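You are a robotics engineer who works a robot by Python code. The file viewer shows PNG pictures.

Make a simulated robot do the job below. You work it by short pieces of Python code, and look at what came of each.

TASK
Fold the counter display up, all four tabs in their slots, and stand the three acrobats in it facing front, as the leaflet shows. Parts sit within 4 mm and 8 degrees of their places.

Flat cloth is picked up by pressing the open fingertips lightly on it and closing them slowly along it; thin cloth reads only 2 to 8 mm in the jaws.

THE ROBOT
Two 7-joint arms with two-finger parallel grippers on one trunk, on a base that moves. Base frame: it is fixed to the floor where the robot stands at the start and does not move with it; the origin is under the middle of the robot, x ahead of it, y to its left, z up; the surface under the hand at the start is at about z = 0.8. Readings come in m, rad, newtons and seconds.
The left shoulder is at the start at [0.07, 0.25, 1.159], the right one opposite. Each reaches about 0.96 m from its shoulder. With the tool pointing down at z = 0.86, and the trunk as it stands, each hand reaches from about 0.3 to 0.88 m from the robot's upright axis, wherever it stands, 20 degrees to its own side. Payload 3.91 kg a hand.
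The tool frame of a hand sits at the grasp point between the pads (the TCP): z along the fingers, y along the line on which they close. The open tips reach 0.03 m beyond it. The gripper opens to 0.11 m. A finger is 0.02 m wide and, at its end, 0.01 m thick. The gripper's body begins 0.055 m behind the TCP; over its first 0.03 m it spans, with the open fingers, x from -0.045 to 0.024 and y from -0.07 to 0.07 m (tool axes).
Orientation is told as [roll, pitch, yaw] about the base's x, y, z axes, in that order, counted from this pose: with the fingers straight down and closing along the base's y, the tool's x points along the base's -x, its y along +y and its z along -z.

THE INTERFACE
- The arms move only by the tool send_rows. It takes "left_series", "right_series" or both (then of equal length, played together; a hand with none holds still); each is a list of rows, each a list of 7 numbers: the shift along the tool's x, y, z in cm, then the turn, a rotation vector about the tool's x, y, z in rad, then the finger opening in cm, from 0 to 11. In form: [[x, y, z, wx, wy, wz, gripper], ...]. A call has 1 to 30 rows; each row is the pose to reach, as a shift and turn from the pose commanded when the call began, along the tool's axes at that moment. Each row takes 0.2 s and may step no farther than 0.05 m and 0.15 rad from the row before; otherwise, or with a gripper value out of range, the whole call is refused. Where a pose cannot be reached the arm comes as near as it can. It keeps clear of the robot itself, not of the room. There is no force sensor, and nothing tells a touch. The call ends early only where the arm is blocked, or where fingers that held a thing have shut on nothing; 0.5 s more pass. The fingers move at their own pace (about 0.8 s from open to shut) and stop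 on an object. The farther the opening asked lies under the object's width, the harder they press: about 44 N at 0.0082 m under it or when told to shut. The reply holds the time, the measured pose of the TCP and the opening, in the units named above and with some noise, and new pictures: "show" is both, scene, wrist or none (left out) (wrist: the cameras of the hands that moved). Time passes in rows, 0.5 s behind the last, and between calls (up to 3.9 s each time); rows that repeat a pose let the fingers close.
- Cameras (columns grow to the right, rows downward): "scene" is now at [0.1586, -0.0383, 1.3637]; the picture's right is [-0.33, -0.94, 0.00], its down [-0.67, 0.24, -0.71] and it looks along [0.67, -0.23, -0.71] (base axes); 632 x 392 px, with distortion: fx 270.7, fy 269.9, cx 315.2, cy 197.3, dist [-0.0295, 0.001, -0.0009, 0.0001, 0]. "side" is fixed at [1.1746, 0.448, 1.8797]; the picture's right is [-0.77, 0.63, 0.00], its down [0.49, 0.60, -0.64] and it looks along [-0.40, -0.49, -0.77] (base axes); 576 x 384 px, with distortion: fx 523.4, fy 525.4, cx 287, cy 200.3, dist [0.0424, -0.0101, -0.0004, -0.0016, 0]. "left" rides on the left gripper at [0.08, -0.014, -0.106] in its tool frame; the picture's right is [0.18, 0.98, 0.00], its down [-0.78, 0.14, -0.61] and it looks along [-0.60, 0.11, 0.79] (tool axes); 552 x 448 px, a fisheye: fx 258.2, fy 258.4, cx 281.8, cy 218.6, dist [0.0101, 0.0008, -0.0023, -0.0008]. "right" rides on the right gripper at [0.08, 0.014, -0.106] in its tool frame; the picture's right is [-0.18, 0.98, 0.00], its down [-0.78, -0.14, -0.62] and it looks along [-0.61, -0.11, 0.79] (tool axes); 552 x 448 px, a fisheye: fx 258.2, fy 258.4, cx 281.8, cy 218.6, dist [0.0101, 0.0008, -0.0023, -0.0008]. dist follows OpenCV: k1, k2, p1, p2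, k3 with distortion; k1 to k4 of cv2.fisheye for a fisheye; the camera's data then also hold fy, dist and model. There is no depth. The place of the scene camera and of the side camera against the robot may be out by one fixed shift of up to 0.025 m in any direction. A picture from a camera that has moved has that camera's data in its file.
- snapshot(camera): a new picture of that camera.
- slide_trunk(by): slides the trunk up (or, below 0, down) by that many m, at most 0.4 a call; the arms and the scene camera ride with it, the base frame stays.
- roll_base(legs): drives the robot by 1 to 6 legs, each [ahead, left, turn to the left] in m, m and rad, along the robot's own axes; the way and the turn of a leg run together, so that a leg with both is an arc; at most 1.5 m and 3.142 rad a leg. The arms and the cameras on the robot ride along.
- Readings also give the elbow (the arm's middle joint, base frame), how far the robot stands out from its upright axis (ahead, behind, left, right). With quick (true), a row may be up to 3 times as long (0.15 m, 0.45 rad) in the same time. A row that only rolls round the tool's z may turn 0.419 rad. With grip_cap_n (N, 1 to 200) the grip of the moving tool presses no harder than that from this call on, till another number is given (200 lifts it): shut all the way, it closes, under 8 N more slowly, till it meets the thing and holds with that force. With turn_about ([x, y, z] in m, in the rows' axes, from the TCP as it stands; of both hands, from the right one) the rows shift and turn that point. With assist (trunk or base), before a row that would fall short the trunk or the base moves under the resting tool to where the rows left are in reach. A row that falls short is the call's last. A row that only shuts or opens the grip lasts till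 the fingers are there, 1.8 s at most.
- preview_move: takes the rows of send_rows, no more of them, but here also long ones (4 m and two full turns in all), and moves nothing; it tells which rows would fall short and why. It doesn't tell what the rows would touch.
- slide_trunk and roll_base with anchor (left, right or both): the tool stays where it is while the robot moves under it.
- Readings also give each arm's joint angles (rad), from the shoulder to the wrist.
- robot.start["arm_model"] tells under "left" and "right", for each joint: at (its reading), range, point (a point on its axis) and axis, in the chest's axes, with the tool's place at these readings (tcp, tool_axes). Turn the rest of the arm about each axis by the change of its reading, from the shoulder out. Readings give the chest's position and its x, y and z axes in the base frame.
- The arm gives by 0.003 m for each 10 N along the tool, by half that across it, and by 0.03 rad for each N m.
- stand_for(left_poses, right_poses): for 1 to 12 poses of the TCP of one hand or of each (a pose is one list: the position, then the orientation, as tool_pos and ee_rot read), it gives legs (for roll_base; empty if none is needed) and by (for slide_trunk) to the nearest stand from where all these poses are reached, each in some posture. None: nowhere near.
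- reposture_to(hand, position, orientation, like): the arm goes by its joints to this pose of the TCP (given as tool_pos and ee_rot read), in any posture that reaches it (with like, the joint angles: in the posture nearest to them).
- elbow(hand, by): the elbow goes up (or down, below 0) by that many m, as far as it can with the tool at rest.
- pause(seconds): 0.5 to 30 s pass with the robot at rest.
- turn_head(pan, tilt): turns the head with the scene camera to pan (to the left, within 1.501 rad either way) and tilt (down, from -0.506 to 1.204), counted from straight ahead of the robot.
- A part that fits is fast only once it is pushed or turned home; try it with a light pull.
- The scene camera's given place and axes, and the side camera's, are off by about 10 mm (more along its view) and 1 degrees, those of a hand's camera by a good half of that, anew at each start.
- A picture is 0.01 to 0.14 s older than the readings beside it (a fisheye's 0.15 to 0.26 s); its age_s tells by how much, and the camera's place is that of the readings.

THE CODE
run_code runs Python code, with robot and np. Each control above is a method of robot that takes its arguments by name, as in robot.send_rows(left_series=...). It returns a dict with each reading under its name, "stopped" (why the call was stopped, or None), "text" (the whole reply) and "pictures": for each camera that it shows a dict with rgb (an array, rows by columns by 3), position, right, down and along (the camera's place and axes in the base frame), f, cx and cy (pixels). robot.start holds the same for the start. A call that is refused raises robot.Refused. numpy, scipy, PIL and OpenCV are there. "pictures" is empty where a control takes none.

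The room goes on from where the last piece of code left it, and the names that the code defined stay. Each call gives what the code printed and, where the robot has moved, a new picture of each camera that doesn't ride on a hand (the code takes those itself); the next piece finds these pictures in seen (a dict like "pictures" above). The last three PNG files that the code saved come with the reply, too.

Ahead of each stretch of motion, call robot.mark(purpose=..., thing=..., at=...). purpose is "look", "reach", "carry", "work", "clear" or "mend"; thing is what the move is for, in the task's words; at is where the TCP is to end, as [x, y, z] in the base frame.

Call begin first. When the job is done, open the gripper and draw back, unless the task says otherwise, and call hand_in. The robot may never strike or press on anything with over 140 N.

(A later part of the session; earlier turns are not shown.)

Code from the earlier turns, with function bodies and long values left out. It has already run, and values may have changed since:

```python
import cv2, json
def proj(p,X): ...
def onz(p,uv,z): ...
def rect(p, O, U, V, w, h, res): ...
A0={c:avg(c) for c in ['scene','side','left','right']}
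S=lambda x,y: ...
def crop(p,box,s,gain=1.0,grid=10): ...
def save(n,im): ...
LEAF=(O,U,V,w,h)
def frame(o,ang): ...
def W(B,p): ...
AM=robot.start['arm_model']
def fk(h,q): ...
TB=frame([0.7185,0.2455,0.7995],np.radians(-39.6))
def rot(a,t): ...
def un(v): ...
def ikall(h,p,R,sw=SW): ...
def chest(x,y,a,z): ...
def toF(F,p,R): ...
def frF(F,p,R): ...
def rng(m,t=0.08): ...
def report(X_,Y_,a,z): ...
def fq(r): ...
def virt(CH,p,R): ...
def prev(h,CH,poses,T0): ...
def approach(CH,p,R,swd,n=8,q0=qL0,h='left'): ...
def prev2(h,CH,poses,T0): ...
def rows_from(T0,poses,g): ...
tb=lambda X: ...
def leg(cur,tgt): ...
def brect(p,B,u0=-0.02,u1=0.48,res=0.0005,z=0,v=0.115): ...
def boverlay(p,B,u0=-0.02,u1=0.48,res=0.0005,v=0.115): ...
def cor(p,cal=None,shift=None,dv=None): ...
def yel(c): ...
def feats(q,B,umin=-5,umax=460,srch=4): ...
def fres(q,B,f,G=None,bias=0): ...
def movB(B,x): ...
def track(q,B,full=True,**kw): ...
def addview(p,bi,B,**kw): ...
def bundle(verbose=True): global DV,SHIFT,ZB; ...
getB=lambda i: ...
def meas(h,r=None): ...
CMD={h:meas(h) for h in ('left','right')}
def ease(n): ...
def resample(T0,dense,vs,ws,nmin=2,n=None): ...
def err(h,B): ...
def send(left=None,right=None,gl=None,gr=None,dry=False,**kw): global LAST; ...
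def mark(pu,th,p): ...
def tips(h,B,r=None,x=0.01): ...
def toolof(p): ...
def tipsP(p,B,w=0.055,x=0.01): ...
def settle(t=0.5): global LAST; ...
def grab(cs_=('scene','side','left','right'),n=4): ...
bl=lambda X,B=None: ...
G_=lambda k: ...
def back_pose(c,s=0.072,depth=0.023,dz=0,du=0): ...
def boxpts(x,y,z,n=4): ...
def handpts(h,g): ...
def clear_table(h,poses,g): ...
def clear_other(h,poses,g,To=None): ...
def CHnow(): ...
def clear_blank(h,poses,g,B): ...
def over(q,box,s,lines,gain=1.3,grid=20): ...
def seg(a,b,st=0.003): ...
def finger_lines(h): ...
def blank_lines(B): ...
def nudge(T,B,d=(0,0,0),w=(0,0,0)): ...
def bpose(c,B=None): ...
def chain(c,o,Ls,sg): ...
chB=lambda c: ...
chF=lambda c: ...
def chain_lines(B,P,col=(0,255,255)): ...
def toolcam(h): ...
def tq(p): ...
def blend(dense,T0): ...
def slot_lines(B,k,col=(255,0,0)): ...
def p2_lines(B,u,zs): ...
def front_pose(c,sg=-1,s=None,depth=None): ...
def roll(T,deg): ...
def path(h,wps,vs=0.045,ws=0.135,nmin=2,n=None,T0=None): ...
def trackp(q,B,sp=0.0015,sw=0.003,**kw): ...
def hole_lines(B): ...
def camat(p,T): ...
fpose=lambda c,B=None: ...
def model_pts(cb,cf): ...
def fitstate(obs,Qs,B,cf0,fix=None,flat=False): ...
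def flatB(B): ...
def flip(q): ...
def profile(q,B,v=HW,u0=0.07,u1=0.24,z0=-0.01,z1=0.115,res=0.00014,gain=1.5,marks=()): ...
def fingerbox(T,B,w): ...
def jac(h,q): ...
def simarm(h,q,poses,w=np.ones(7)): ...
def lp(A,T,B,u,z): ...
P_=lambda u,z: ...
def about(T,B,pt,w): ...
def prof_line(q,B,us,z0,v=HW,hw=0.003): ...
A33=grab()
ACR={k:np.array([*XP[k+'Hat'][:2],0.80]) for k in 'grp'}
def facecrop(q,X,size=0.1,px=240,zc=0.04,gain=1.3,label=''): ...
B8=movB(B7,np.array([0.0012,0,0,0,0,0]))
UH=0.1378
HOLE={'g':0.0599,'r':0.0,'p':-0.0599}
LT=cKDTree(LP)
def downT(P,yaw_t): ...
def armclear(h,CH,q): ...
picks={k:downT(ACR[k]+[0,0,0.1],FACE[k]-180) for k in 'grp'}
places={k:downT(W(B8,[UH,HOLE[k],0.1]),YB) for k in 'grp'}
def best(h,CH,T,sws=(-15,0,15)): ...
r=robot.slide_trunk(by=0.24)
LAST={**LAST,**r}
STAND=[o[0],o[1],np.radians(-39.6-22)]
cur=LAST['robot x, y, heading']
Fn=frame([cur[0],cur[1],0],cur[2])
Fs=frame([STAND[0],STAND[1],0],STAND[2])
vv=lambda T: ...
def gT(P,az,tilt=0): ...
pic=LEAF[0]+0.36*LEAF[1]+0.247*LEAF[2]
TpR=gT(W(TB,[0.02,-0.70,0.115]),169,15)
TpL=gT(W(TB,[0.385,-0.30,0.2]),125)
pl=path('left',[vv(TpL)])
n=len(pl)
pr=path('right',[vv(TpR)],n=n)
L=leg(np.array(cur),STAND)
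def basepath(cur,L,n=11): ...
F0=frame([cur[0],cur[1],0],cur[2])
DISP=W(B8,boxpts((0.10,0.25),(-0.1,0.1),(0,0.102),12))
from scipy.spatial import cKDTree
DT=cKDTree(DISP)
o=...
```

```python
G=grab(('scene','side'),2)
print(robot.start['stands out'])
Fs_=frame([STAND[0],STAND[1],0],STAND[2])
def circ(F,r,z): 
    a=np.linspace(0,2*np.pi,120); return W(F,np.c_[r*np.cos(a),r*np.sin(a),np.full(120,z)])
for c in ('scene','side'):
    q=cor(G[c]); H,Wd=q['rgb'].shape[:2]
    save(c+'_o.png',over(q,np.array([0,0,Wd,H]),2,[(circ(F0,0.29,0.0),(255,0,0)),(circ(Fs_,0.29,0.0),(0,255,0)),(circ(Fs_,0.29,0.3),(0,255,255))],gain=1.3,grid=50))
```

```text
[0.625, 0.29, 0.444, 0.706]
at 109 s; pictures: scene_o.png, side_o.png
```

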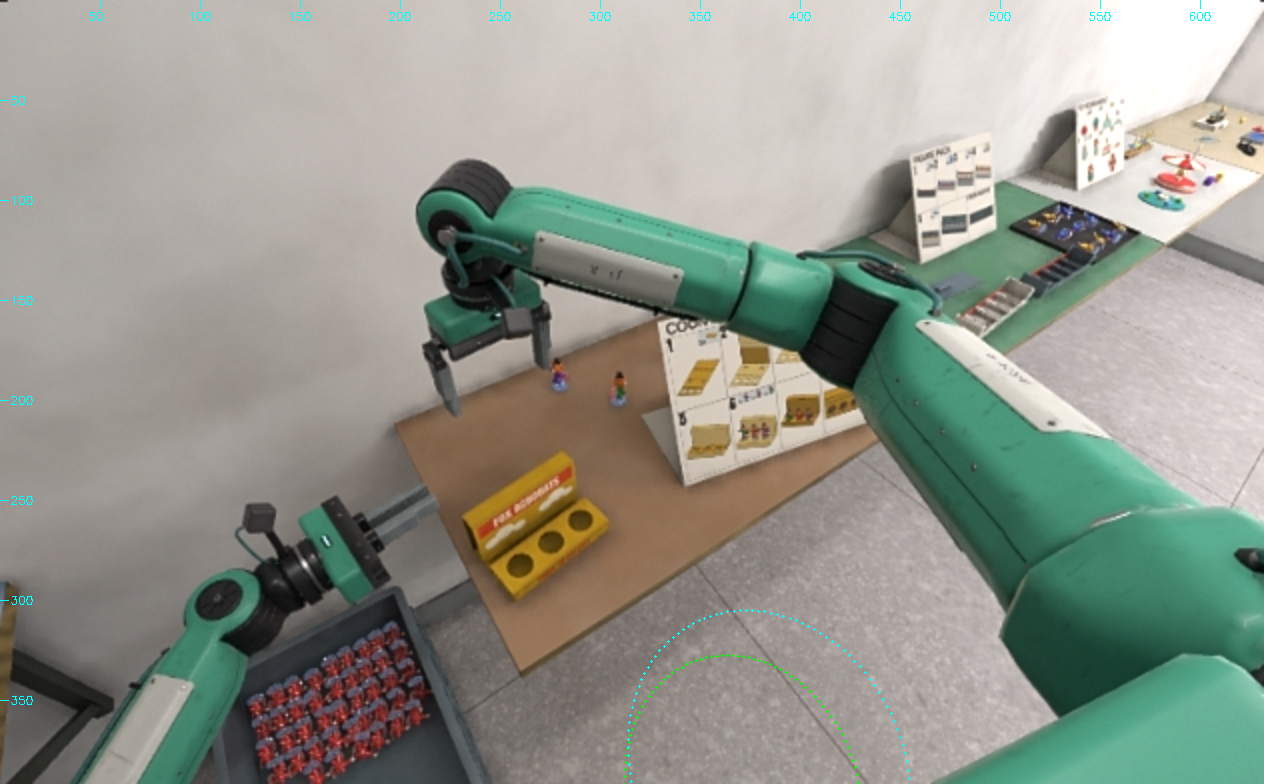

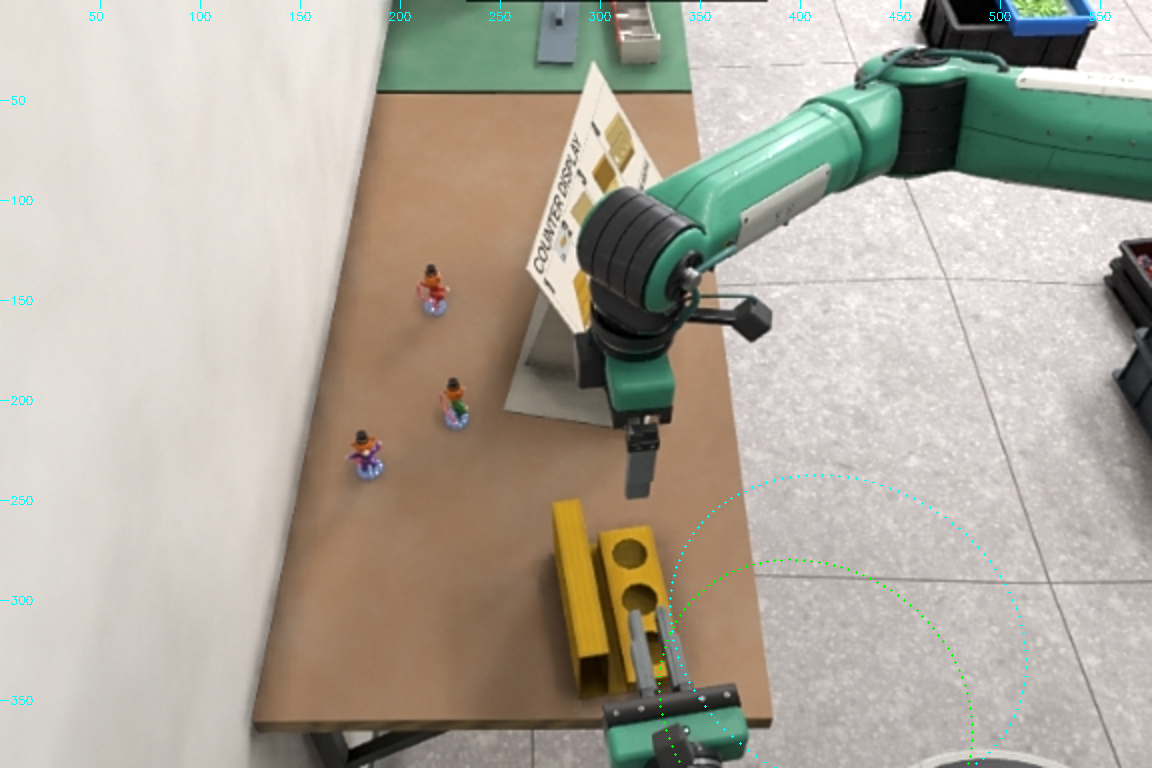

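```python
mark('reach','green acrobat',TpL[0])
gl=list(np.interp(np.arange(29),[0,4,14,28],[1.25,1.25,4.0,4.0]))
r=send(left=pl,right=pr,gl=gl)
print(r['robot x, y, heading'])
cur=list(r['robot x, y, heading'])
print(tb(meas('left')[0]),tb(meas('right')[0]),tb(r['left_elbow']),tb(r['right_elbow']))
for F in basepath(cur,leg(np.array(cur),STAND),6):
    CH=frF(F,*toF(F0,*CHnow()))
    print([round(armclear(h,CH,r[h+'_joint angles']),3) for h in ('left','right')])
```

```text
left 29 rows; err [-0.7  0.5 -0.2] [0.0038 0.005  0.003 ] open 0.0398 q [0.763, 0.88, -0.953, 1.794, 1.091, -1.623, 0.171] elbow [-0.04  0.58  0.41]
right 29 rows; err [-0.3 -0.9  1.4] [ 0.0032  0.0012 -0.0012] open 0.11 q [0.682, 0.955, -1.539, 2.288, -2.676, 1.312, -1.876] elbow [-0.36 -0.49  0.41]
t 115.7 stopped None chest z 1.3976 {"left joints allow a turn about the tool's z of": [3.142, -3.142], "right joints allow a turn about the tool's z of": [5.585, -1.745]}
[0.4583, 0.6117, -0.952]
[0.1758 0.2729 0.2298] [-0.1445 -0.1697  0.1454] [-0.0415  0.5768  0.413 ] [-0.3601 -0.4905  0.4077]
[np.float64(0.71), np.float64(0.49)]
[np.float64(0.596), np.float64(0.422)]
[np.float64(0.487), np.float64(0.372)]
[np.float64(0.383), np.float64(0.328)]
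[np.float64(0.291), np.float64(0.286)]
[np.float64(0.228), np.float64(0.246)]
at 116 s; pictures: scene, side
```

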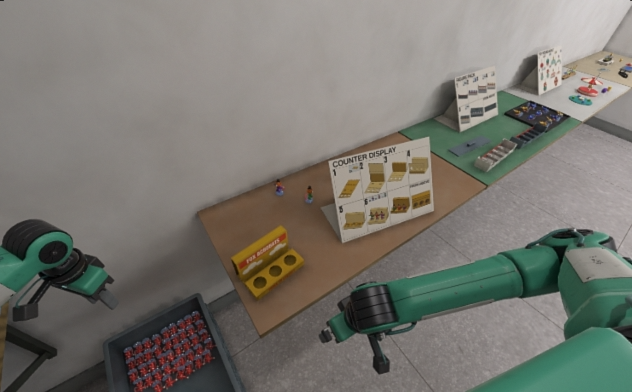

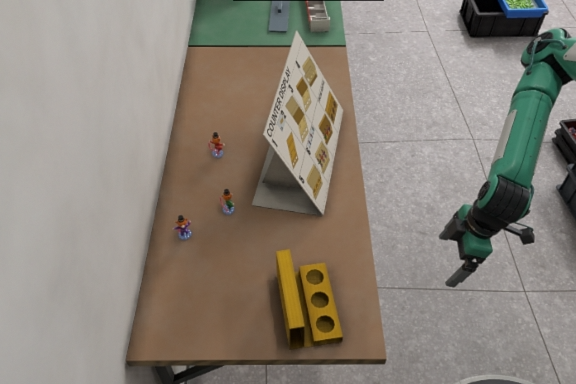

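```python
GA=grab(('scene','side','left','right'),6)
Lg=leg(np.array(cur),STAND)
r=robot.roll_base(legs=[Lg]); LAST={**LAST,**r}
print(r['text'][:1500]); print(STAND)
r=robot.turn_head(pan=0.6,tilt=1.0); LAST={**LAST,**r}
for h in ('left','right'):
    CMD[h]=meas(h); print(h,tb(CMD[h][0]),tb({'left':TpL,'right':TpR}[h][0]))
print(r['robot x, y, heading'],r['t'])
```

```text
left defl [2.5365 0.8164 0.5372 0.0007 0.0024 0.0018]
right defl [ 0.8265 -0.7368  0.9266 -0.0001 -0.001   0.0008]
t: 119.2
left_tool_pos: [0.824, -0.2339, 1.0292]
left_ee_rot: [-0.004, 0.007, -1.647]
left_opening: 0.0398
left_joint angles: [0.763, 0.878, -0.953, 1.794, 1.091, -1.623, 0.171]
left_elbow: [0.8951, 0.1306, 1.2105]
right_tool_pos: [0.281, -0.3039, 0.9446]
right_ee_rot: [0.001, -0.26, -0.882]
right_opening: 0.11
right_joint angles: [0.682, 0.953, -1.539, 2.286, -2.676, 1.316, -1.876]
right_elbow: [-0.1003, -0.3682, 1.2089]
trunk travel left (down, up): [-0.833, 0.107]
robot x, y, heading: [0.2909, 0.1021, -1.069]
stands out: [0.606, 0.29, 0.633, 0.634]
chest position: [0.291, 0.0972, 1.3973]
chest axes: [[0.4782, -0.8783, -0.0034], [0.8783, 0.4782, 0.0003], [0.0014, -0.0031, 1.0]]
head pan, tilt: [-0.339, 0.784]
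[np.float64(0.2913557056293085), np.float64(0.10568672528488568), np.float64(-1.075122819228507)]
left [ 0.3859 -0.3013  0.2296] [ 0.385 -0.3    0.23 ]
right [ 0.0125 -0.7002  0.1446] [ 0.0124 -0.6985  0.144 ]
[0.2909, 0.1022, -1.069] 120.9
at 121 s; pictures: scene, side
```

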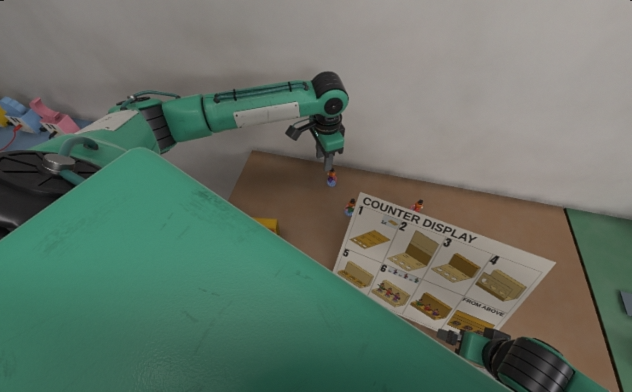

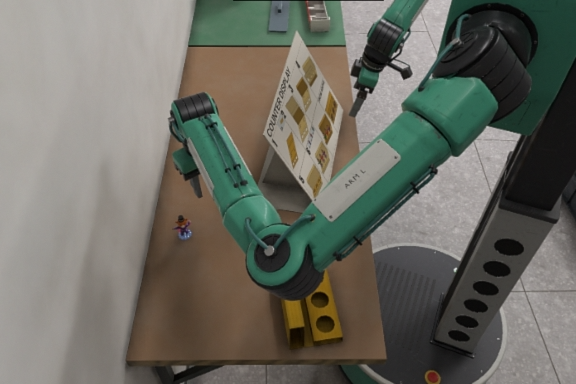

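```python
GB=grab(('scene','side','left','right'),10)
save('l.png',crop(GB['left'],(0,0,552,448),2,1.2,50))
save('r.png',crop(GB['right'],(0,0,552,448),2,1.2,50))
q=cor(GB['right'])
print(LEAF)
save('lf.png',rect(q,LEAF[0]+0.09*LEAF[1]+0.16*LEAF[2],LEAF[1],LEAF[2],0.34,0.155,0.00022))
```

```text
left defl [ 1.0689  1.8506  0.6668 -0.0003  0.0036  0.0036]
right defl [-0.5135  0.8016  0.31    0.0015 -0.002   0.0018]
(array([ 0.6609, -0.2397,  1.0621]), array([-0.7731, -0.6343,  0.0049]), array([-0.3205,  0.392 , -0.8623]), np.float64(0.4157712969379492), np.float64(0.2981007994417283))
at 121 s; pictures: l.png, r.png, lf.png
```

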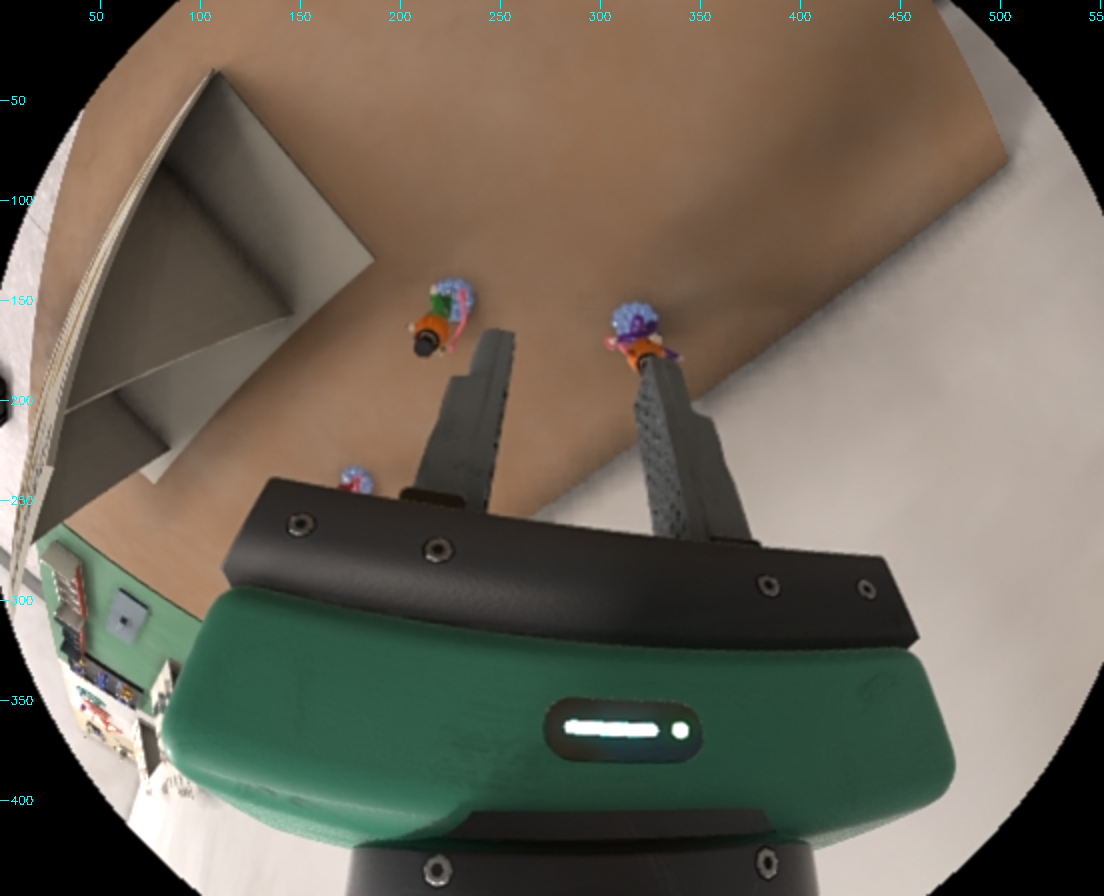

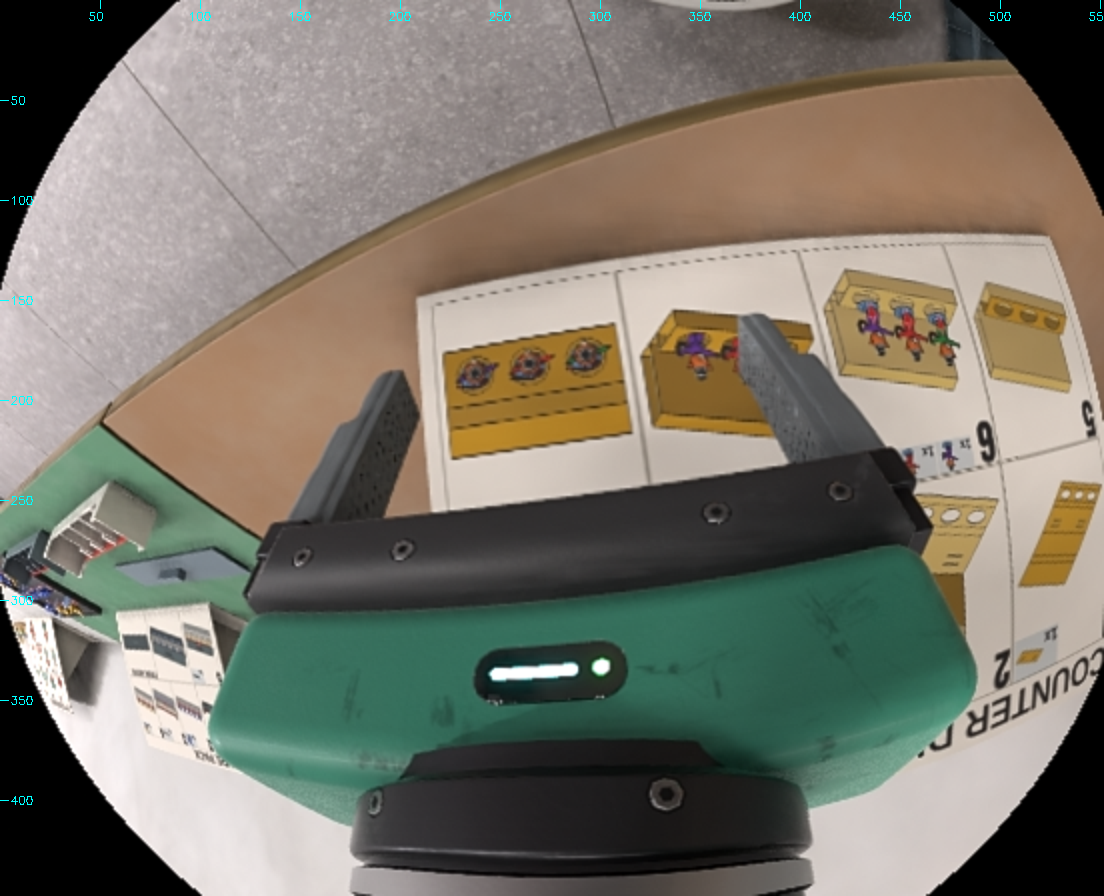

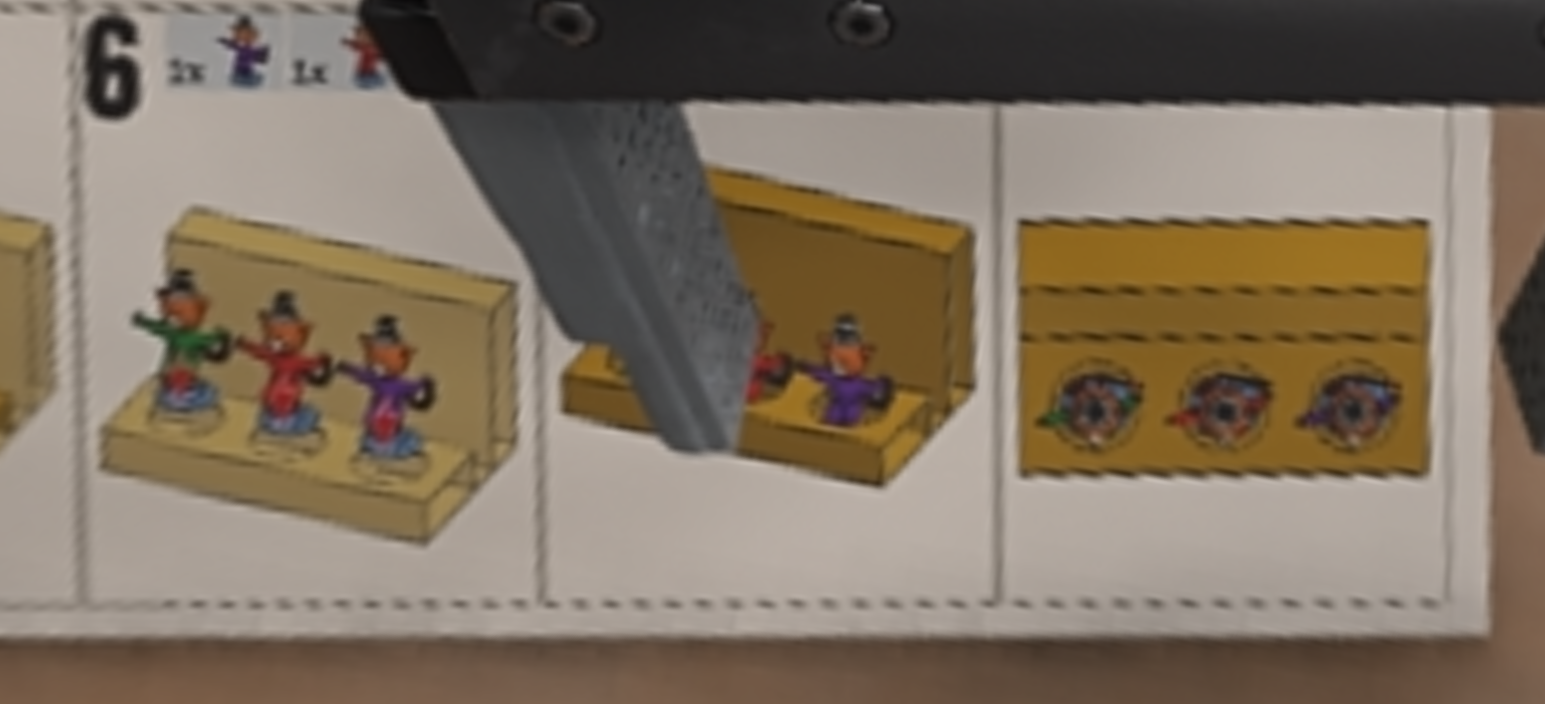

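```python
q=cor(GB['right'])
im=rect(q,LEAF[0]+0.31*LEAF[1]+0.228*LEAF[2],LEAF[1],LEAF[2],0.1,0.042,0.00007)
im=np.clip(im*1.6,0,255).astype(np.uint8).copy()
for x in range(0,im.shape[1],100): cv2.line(im,(x,0),(x,8),(0,255,255),1); cv2.putText(im,str(x),(x-10,20),0,0.4,(0,255,255))
for y in range(0,im.shape[0],50): cv2.line(im,(0,y),(8,y),(0,255,255),1); cv2.putText(im,str(y),(10,y+4),0,0.4,(0,255,255))
save('lf.png',im)
save('l.png',crop(GB['left'],(190,125,360,200),8,1.3,10))
```

```text
at 121 s; pictures: lf.png, l.png
```

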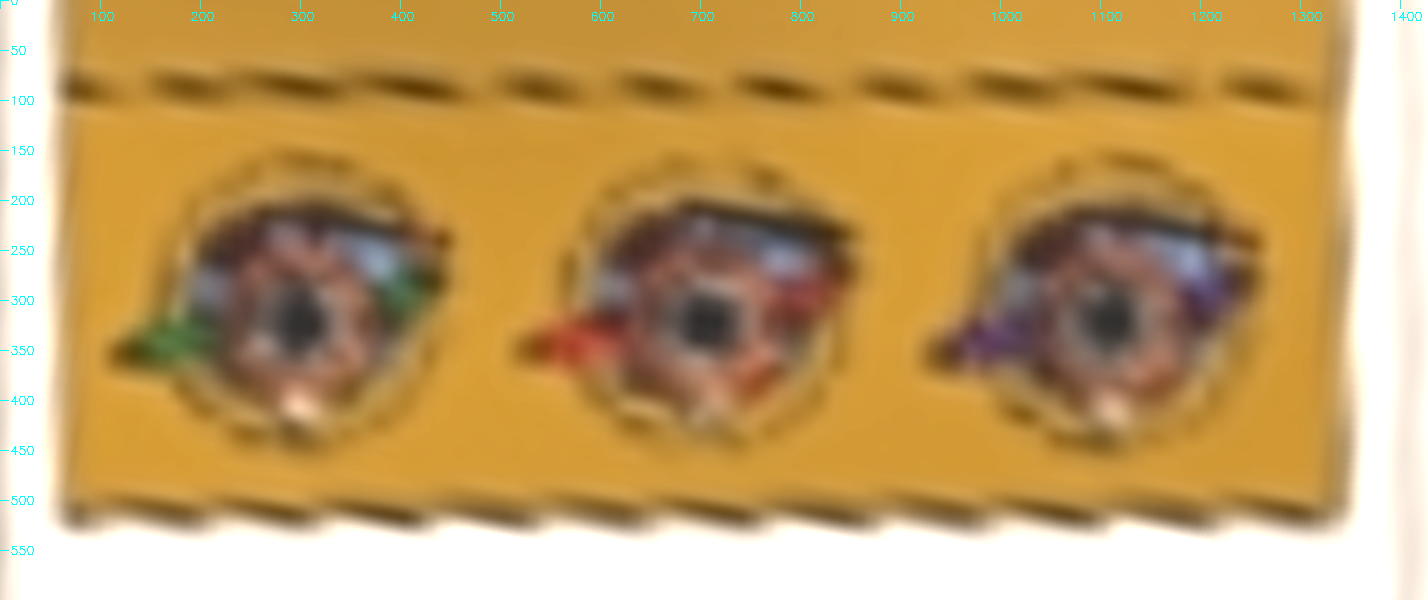

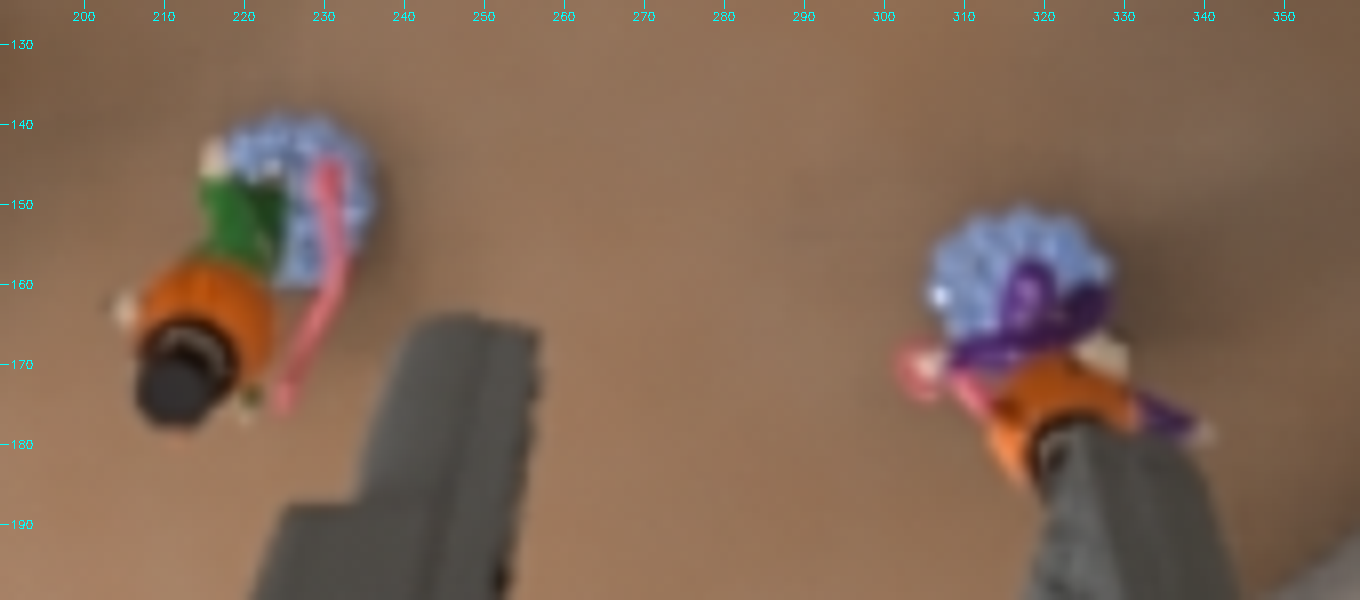

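```python
q=cor(GB['left'])
ZT=0.7995
def az(v): v=np.asarray(v)@TB[1]; return np.degrees(np.arctan2(v[1],v[0]))%360
for k,kp in {'g':dict(hat=((211.3,173.2),.078),nose=((203.2,163),.055),snout=((205.3,163.3),.055),rh=((216.2,144.2),.046),base=((226.3,149.5),.003)),
             'p':dict(snout=((328.5,168.8),.055),rh=((340,178.7),.046),lh=((305.7,169.8),.04),base=((316.8,160.5),.003))}.items():
    for n,(uv,z) in kp.items():
        X=onz(q,uv,ZT+z)[0]; d=X-ACR[k]; print(k,n,tb(X)*1000,'r',np.hypot(*d[:2])*1000,'az',az(d))
    print(tb(ACR[k]))
ims=[]
for k in 'gpr':
    ims.append(np.hstack([facecrop(cor(G_[c]),ACR[k],px=300,label=c) for G_,c in ((GA,'side'),(GA,'scene'),(GB,'scene'),(GB,'left'))]))
save('f.png',np.vstack(ims))
```

```text
g hat [ 364.0259 -401.8183   78.    ] r 3.044470859990635 az 87.76384933382508
g nose [ 350.8854 -411.4686   55.    ] r 14.60245993034964 az 206.90616090993873
g snout [ 353.1407 -409.8992   55.    ] r 11.887131412772561 az 205.07981062480096
g rh [ 348.0405 -384.4594   46.    ] r 25.844754103383778 az 127.87335232721641
g base [ 367.1634 -401.01      3.    ] r 5.042803466732381 az 49.77880520509089
[ 0.3639 -0.4049  0.0005]
p snout [ 465.176  -306.1022   55.    ] r 14.884588195146202 az 97.38008702771427
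p rh [ 491.2039 -305.7994   46.    ] r 28.434236141534704 az 31.990990091021473
p lh [ 453.4771 -332.0776   40.    ] r 17.63550817560446 az 219.48533500273027
p base [ 468.9185 -321.2098    3.    ] r 1.8630149154102547 az 349.2873486580591
[ 0.4671 -0.3209  0.0005]
at 121 s; pictures: f.png
```

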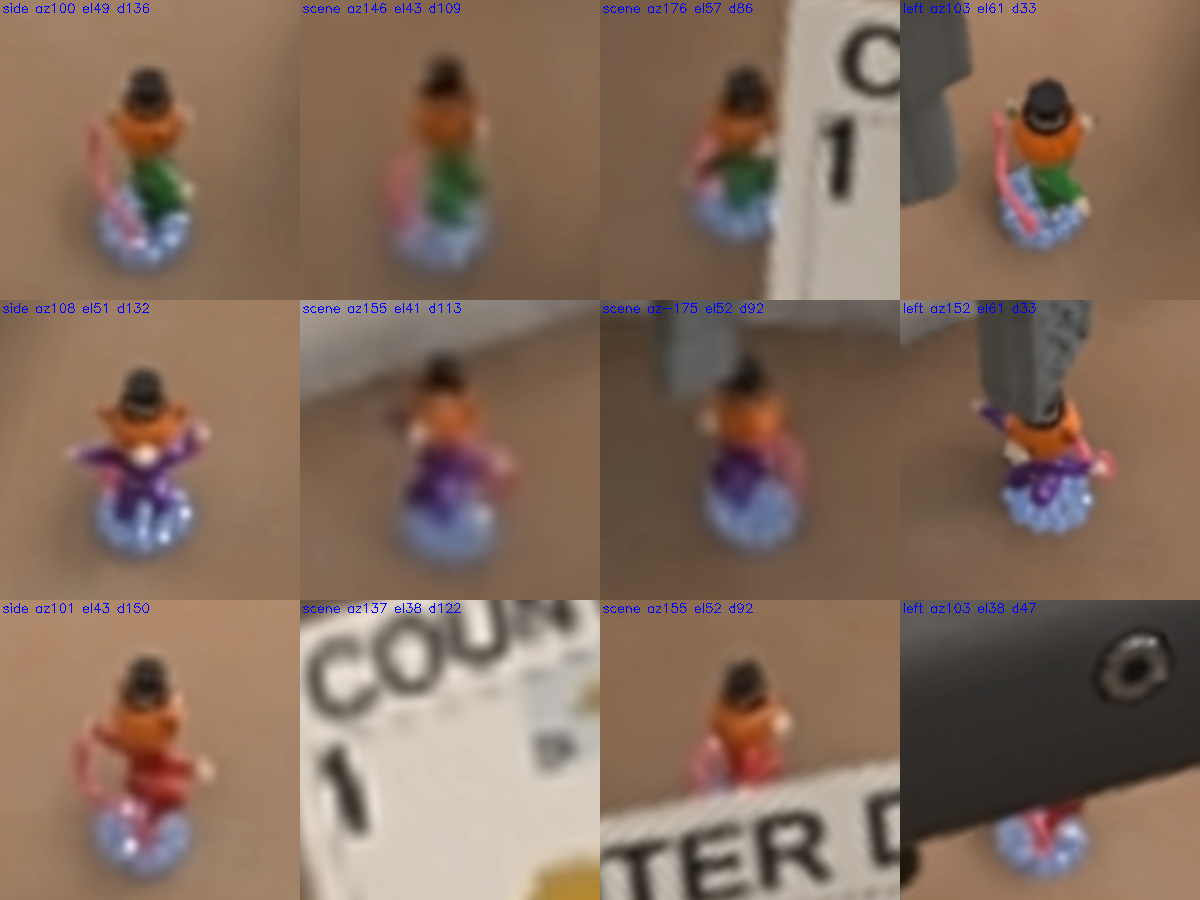

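```python
q=cor(GB['left'])
for uv,z in (((503,79),0),((108,35),0),((186.5,129.5),0.002)): print(tb(onz(q,uv,ZT+z)[0]))
tw=lambda x,y,z: W(TB,[x,y,z])
lo,hi=np.array(AM['left']['range']).T; print(lo,hi)
def chk(poses,q0,g=4,label=''):
    Q=simarm('left',q0,poses); mg=np.minimum(Q-lo,hi-Q).min()
    cl=min(LT.query(W(T,handpts('left',g)))[0].min() for T in poses)
    cd=min(DT.query(W(T,handpts('left',g)))[0].min() for T in poses)
    cw=min(0.553-tb(W(T,handpts('left',g)))[:,0].max() for T in poses)
    ca=min(armclear('left',CHnow(),q_) for q_ in Q)
    el=np.array([tb(W(CHnow(),fk('left',q_)[2][[3,5]])) for q_ in Q])
    print(label,len(poses),'rows margin %.2f leaflet %.3f display %.3f wall %.3f arm-leaflet %.3f'%(mg,cl,cd,cw,ca),'elbow Xmax %.2f wrist Xmax %.2f'%tuple(el[:,:,0].max(0)),'q',Q[-1].round(2),'elb',el[-1,0].round(2))
    return Q[-1]
hole=lambda k,z:W(B8,[UH,HOLE[k],z])
q0=LAST['left_joint angles']; T=CMD['left']
for k,P,face,caz,tl in (('g',(0.365,-0.402),210,125,0),('r',(0.410,-0.608),235,200,0),('p',(0.468,-0.318),108,170,0)):
    wp=[gT(tw(*P,0.2),caz,tl),gT(tw(*P,0.07),caz,tl)]
    if k!='g': wp=[gT(tw(0.38,-0.25,0.2),caz,tl)]+wp
    ps=path('left',wp,T0=T); q0=chk(ps,q0,label=k+' pick'); T=ps[-1]
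    c2=caz+188-face
    ps=path('left',[gT(tw(*P,0.2),caz,tl),gT(tw(0.38,-0.25,0.2),(caz+c2)/2,tl),gT(hole(k,0.2),c2,tl),gT(hole(k,0.07),c2,tl)],T0=T); q0=chk(ps,q0,label=k+' place'); T=ps[-1]
    ps=path('left',[gT(hole(k,0.2),c2,tl)],T0=T); q0=simarm('left',q0,ps)[-1]; T=ps[-1]
```

```text
[0.5514 0.0047 0.    ]
[ 0.1184 -0.3825  0.    ]
[ 0.3049 -0.4174  0.002 ]
[-1.1519 -0.4014 -2.5656  0.0349 -2.8623 -2.0071 -3.002 ] [2.9671 2.5656 2.5656 2.5133 2.8623 2.0071 3.002 ]
g pick 8 rows margin 0.33 leaflet 0.030 display 0.147 wall 0.097 arm-leaflet 0.100 elbow Xmax 0.23 wrist Xmax 0.38 q [ 0.71  0.59 -1.09  1.51  0.89 -1.46  0.21] elb [ 0.21 -0.07  0.34]
g place 23 rows margin 0.06 leaflet 0.030 display 0.002 wall 0.098 arm-leaflet 0.104 elbow Xmax 0.23 wrist Xmax 0.38 q [ 0.18  1.51 -1.28  2.2   0.67 -0.81  0.09] elb [0.08 0.19 0.56]
r pick 33 rows margin 0.06 leaflet 0.069 display 0.097 wall 0.083 arm-leaflet 0.080 elbow Xmax 0.26 wrist Xmax 0.41 q [ 0.93  0.05 -1.11  0.82  0.83 -1.4   1.41] elb [ 0.22 -0.3   0.37]
r place 29 rows margin 0.03 leaflet 0.067 display 0.001 wall 0.083 arm-leaflet 0.085 elbow Xmax 0.26 wrist Xmax 0.41 q [ 0.19  1.37 -1.2   2.22  0.68 -1.    0.99] elb [0.09 0.17 0.5 ]
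p pick 16 rows margin 0.04 leaflet 0.123 display 0.097 wall 0.026 arm-leaflet 0.216 elbow Xmax 0.24 wrist Xmax 0.47 q [ 0.76  0.65 -1.01  1.26  0.98 -1.39  0.69] elb [ 0.22 -0.05  0.37]
p place 24 rows margin 0.02 leaflet 0.108 display 0.002 wall 0.026 arm-leaflet 0.218 elbow Xmax 0.24 wrist Xmax 0.47 q [-0.01  1.16 -0.86  2.22  0.67 -1.25  2.6 ] elb [0.06 0.15 0.42]
at 121 s; pictures: none, as the robot has not moved
```

```python
hp=handpts('left',4)
for caz in (100,110,120,130):
  for tl in (0,):
    T=gT(tw(0.365,-0.402,0.0695),caz,tl); X=W(T,hp); d,i=LT.query(X); o=np.argsort(d)[:1]
    low=hp[:,2]>-0.145; d2=np.where(low,d,9); j=d2.argmin()
    print(caz,tl,d[o],hp[o],tb(LT.data[i[o]]),'| low',d2[j].round(3),hp[j],tb(LT.data[i[j]]))
print(AM['left']['point'][5],AM['left']['tcp'],np.linalg.norm(np.array(AM['left']['point'][5])-AM['left']['tcp']))
q=cor(GB['scene']); T=meas('left')
save('s.png',over(q,np.array([260,55,380,200]),7,[(W(T,hp),(255,0,0))]))
```

```text
100 0 [0.0303] [[ 0.0052 -0.07   -0.088 ]] [[ 0.2649 -0.4106  0.1883]] | low 0.03 [ 0.0052 -0.07   -0.088 ] [ 0.2649 -0.4106  0.1883]
110 0 [0.027] [[ 0.026 -0.07  -0.088]] [[ 0.2649 -0.4106  0.1883]] | low 0.027 [ 0.026 -0.07  -0.088] [ 0.2649 -0.4106  0.1883]
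120 0 [0.0268] [[ 0.026 -0.07  -0.088]] [[ 0.2649 -0.4106  0.1883]] | low 0.027 [ 0.026 -0.07  -0.088] [ 0.2649 -0.4106  0.1883]
130 0 [0.0326] [[ 0.026 -0.07  -0.088]] [[ 0.2622 -0.4247  0.1884]] | low 0.033 [ 0.026 -0.07  -0.088] [ 0.2622 -0.4247  0.1884]
[0.5677, 0.0364, 0.1046] [0.5689, 0.0361, -0.0854] 0.19000402627312926
at 121 s; pictures: s.png
```

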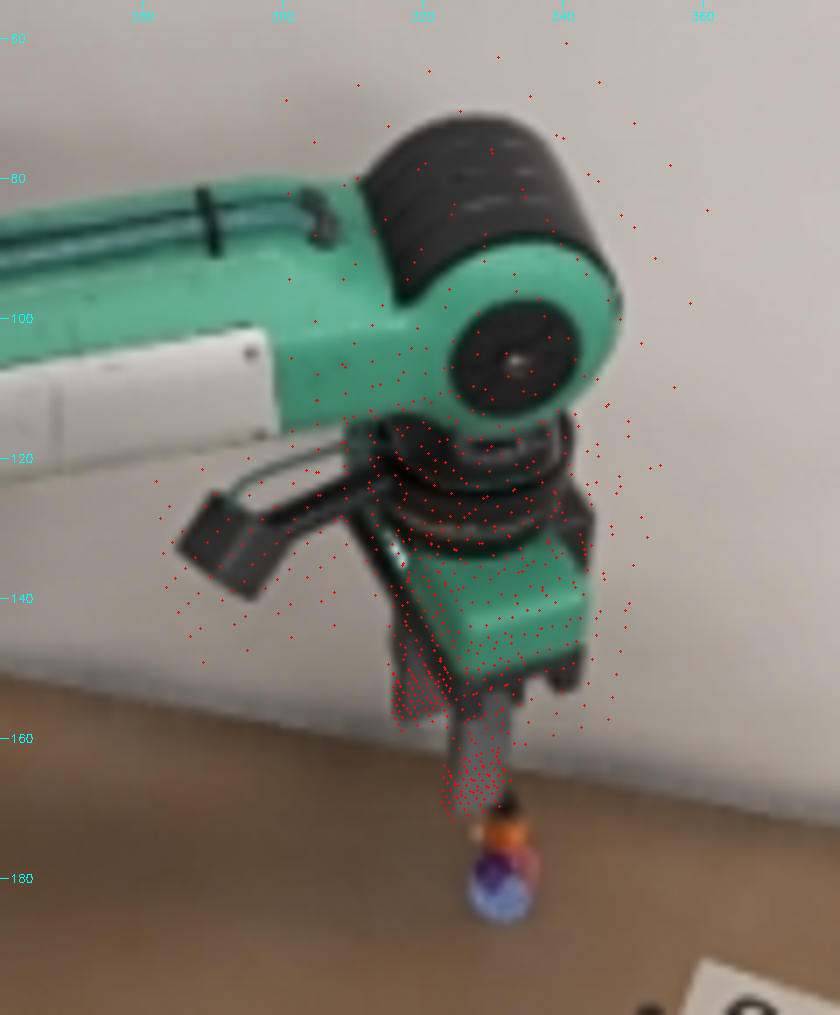

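```python
PG=tw(0.365,-0.402,0)
mark('reach','green acrobat',gT(PG+[0,0,0.0695],125)[0])
ps=path('left',[gT(PG+[0,0,0.098],125)])
chk(ps,LAST['left_joint angles'])
send(left=ps)
settle()
G1=grab(('left',),8)
q=camat(G1['left'],CMD['left'])
save('l.png',crop(q,(0,0,552,448),2,1.2,50))
def ring(c,r,n=48): a=np.linspace(0,2*np.pi,n,endpoint=False); return np.array(c)+np.c_[r*np.cos(a),r*np.sin(a),0*a]
save('z.png',over(q,np.array([230,85,340,185]),9,[(ring(PG+[0,0,0.078],0.0055),(255,0,0)),(ring(PG,0.016),(255,0,0))],grid=10))
```

```text
5 rows margin 0.39 leaflet 0.030 display 0.166 wall 0.097 arm-leaflet 0.111 elbow Xmax 0.21 wrist Xmax 0.38 q [ 0.73  0.61 -1.07  1.57  0.91 -1.51  0.23] elb [ 0.21 -0.07  0.35]
left 5 rows; err [-1.6 -1.7  1.6] [-0.0004 -0.0013  0.0041] open 0.0398 q [0.717, 0.613, -1.065, 1.59, 0.902, -1.52, 0.239] elbow [ 0.21 -0.06  0.35]
t 122.3 stopped None chest z 1.3982 {"left joints allow a turn about the tool's z of": [3.316, -3.665]}
 settled left [-1.4 -1.9  1.7] [-0.0004 -0.0013  0.0041] 0.0398
 settled right [-0.2 -0.4 -0.1] [0. 0. 0.] 0.11
left defl [-0.6139 -0.2942  1.0089  0.0013  0.0005  0.0028]
at 123 s; pictures: scene, side, l.png, z.png
```

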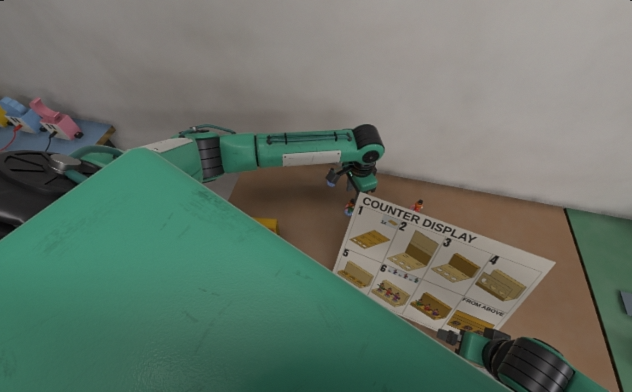

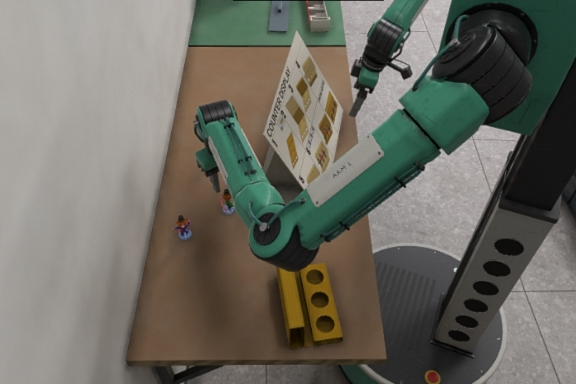

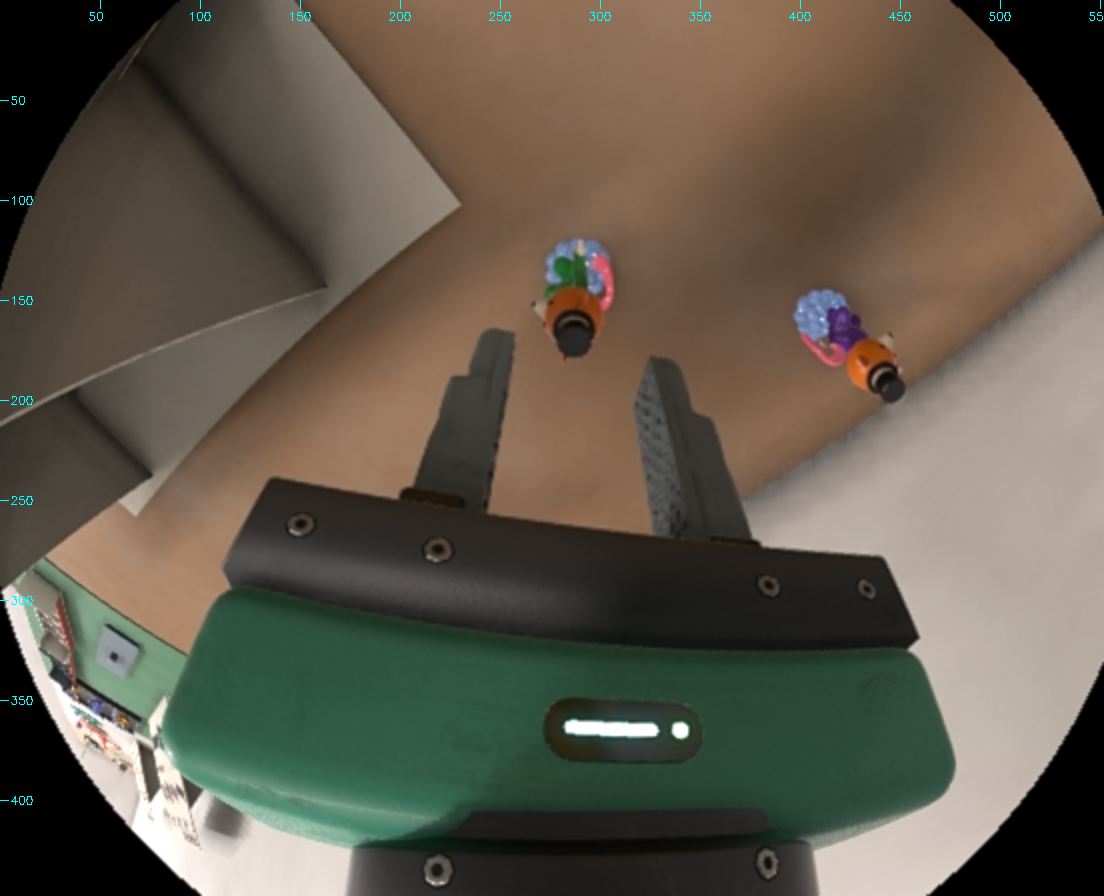

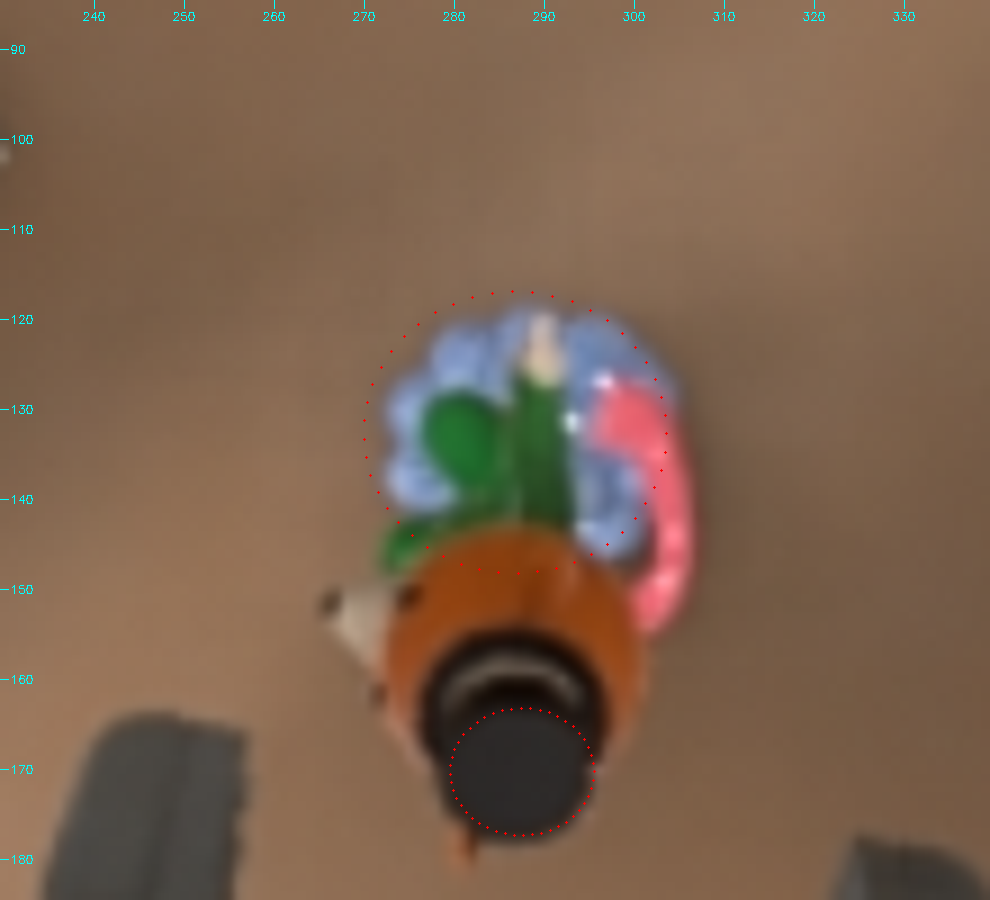

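```python
save('z.png',crop(G1['left'],(385,135,465,210),12,1.4,5))
save('z2.png',crop(G1['left'],(255,110,320,190),12,1.8,5))
save('z3.png',crop(GB['left'],(195,132,245,185),16,1.8,5))
```

```text
at 123 s; pictures: z.png, z2.png, z3.png
```

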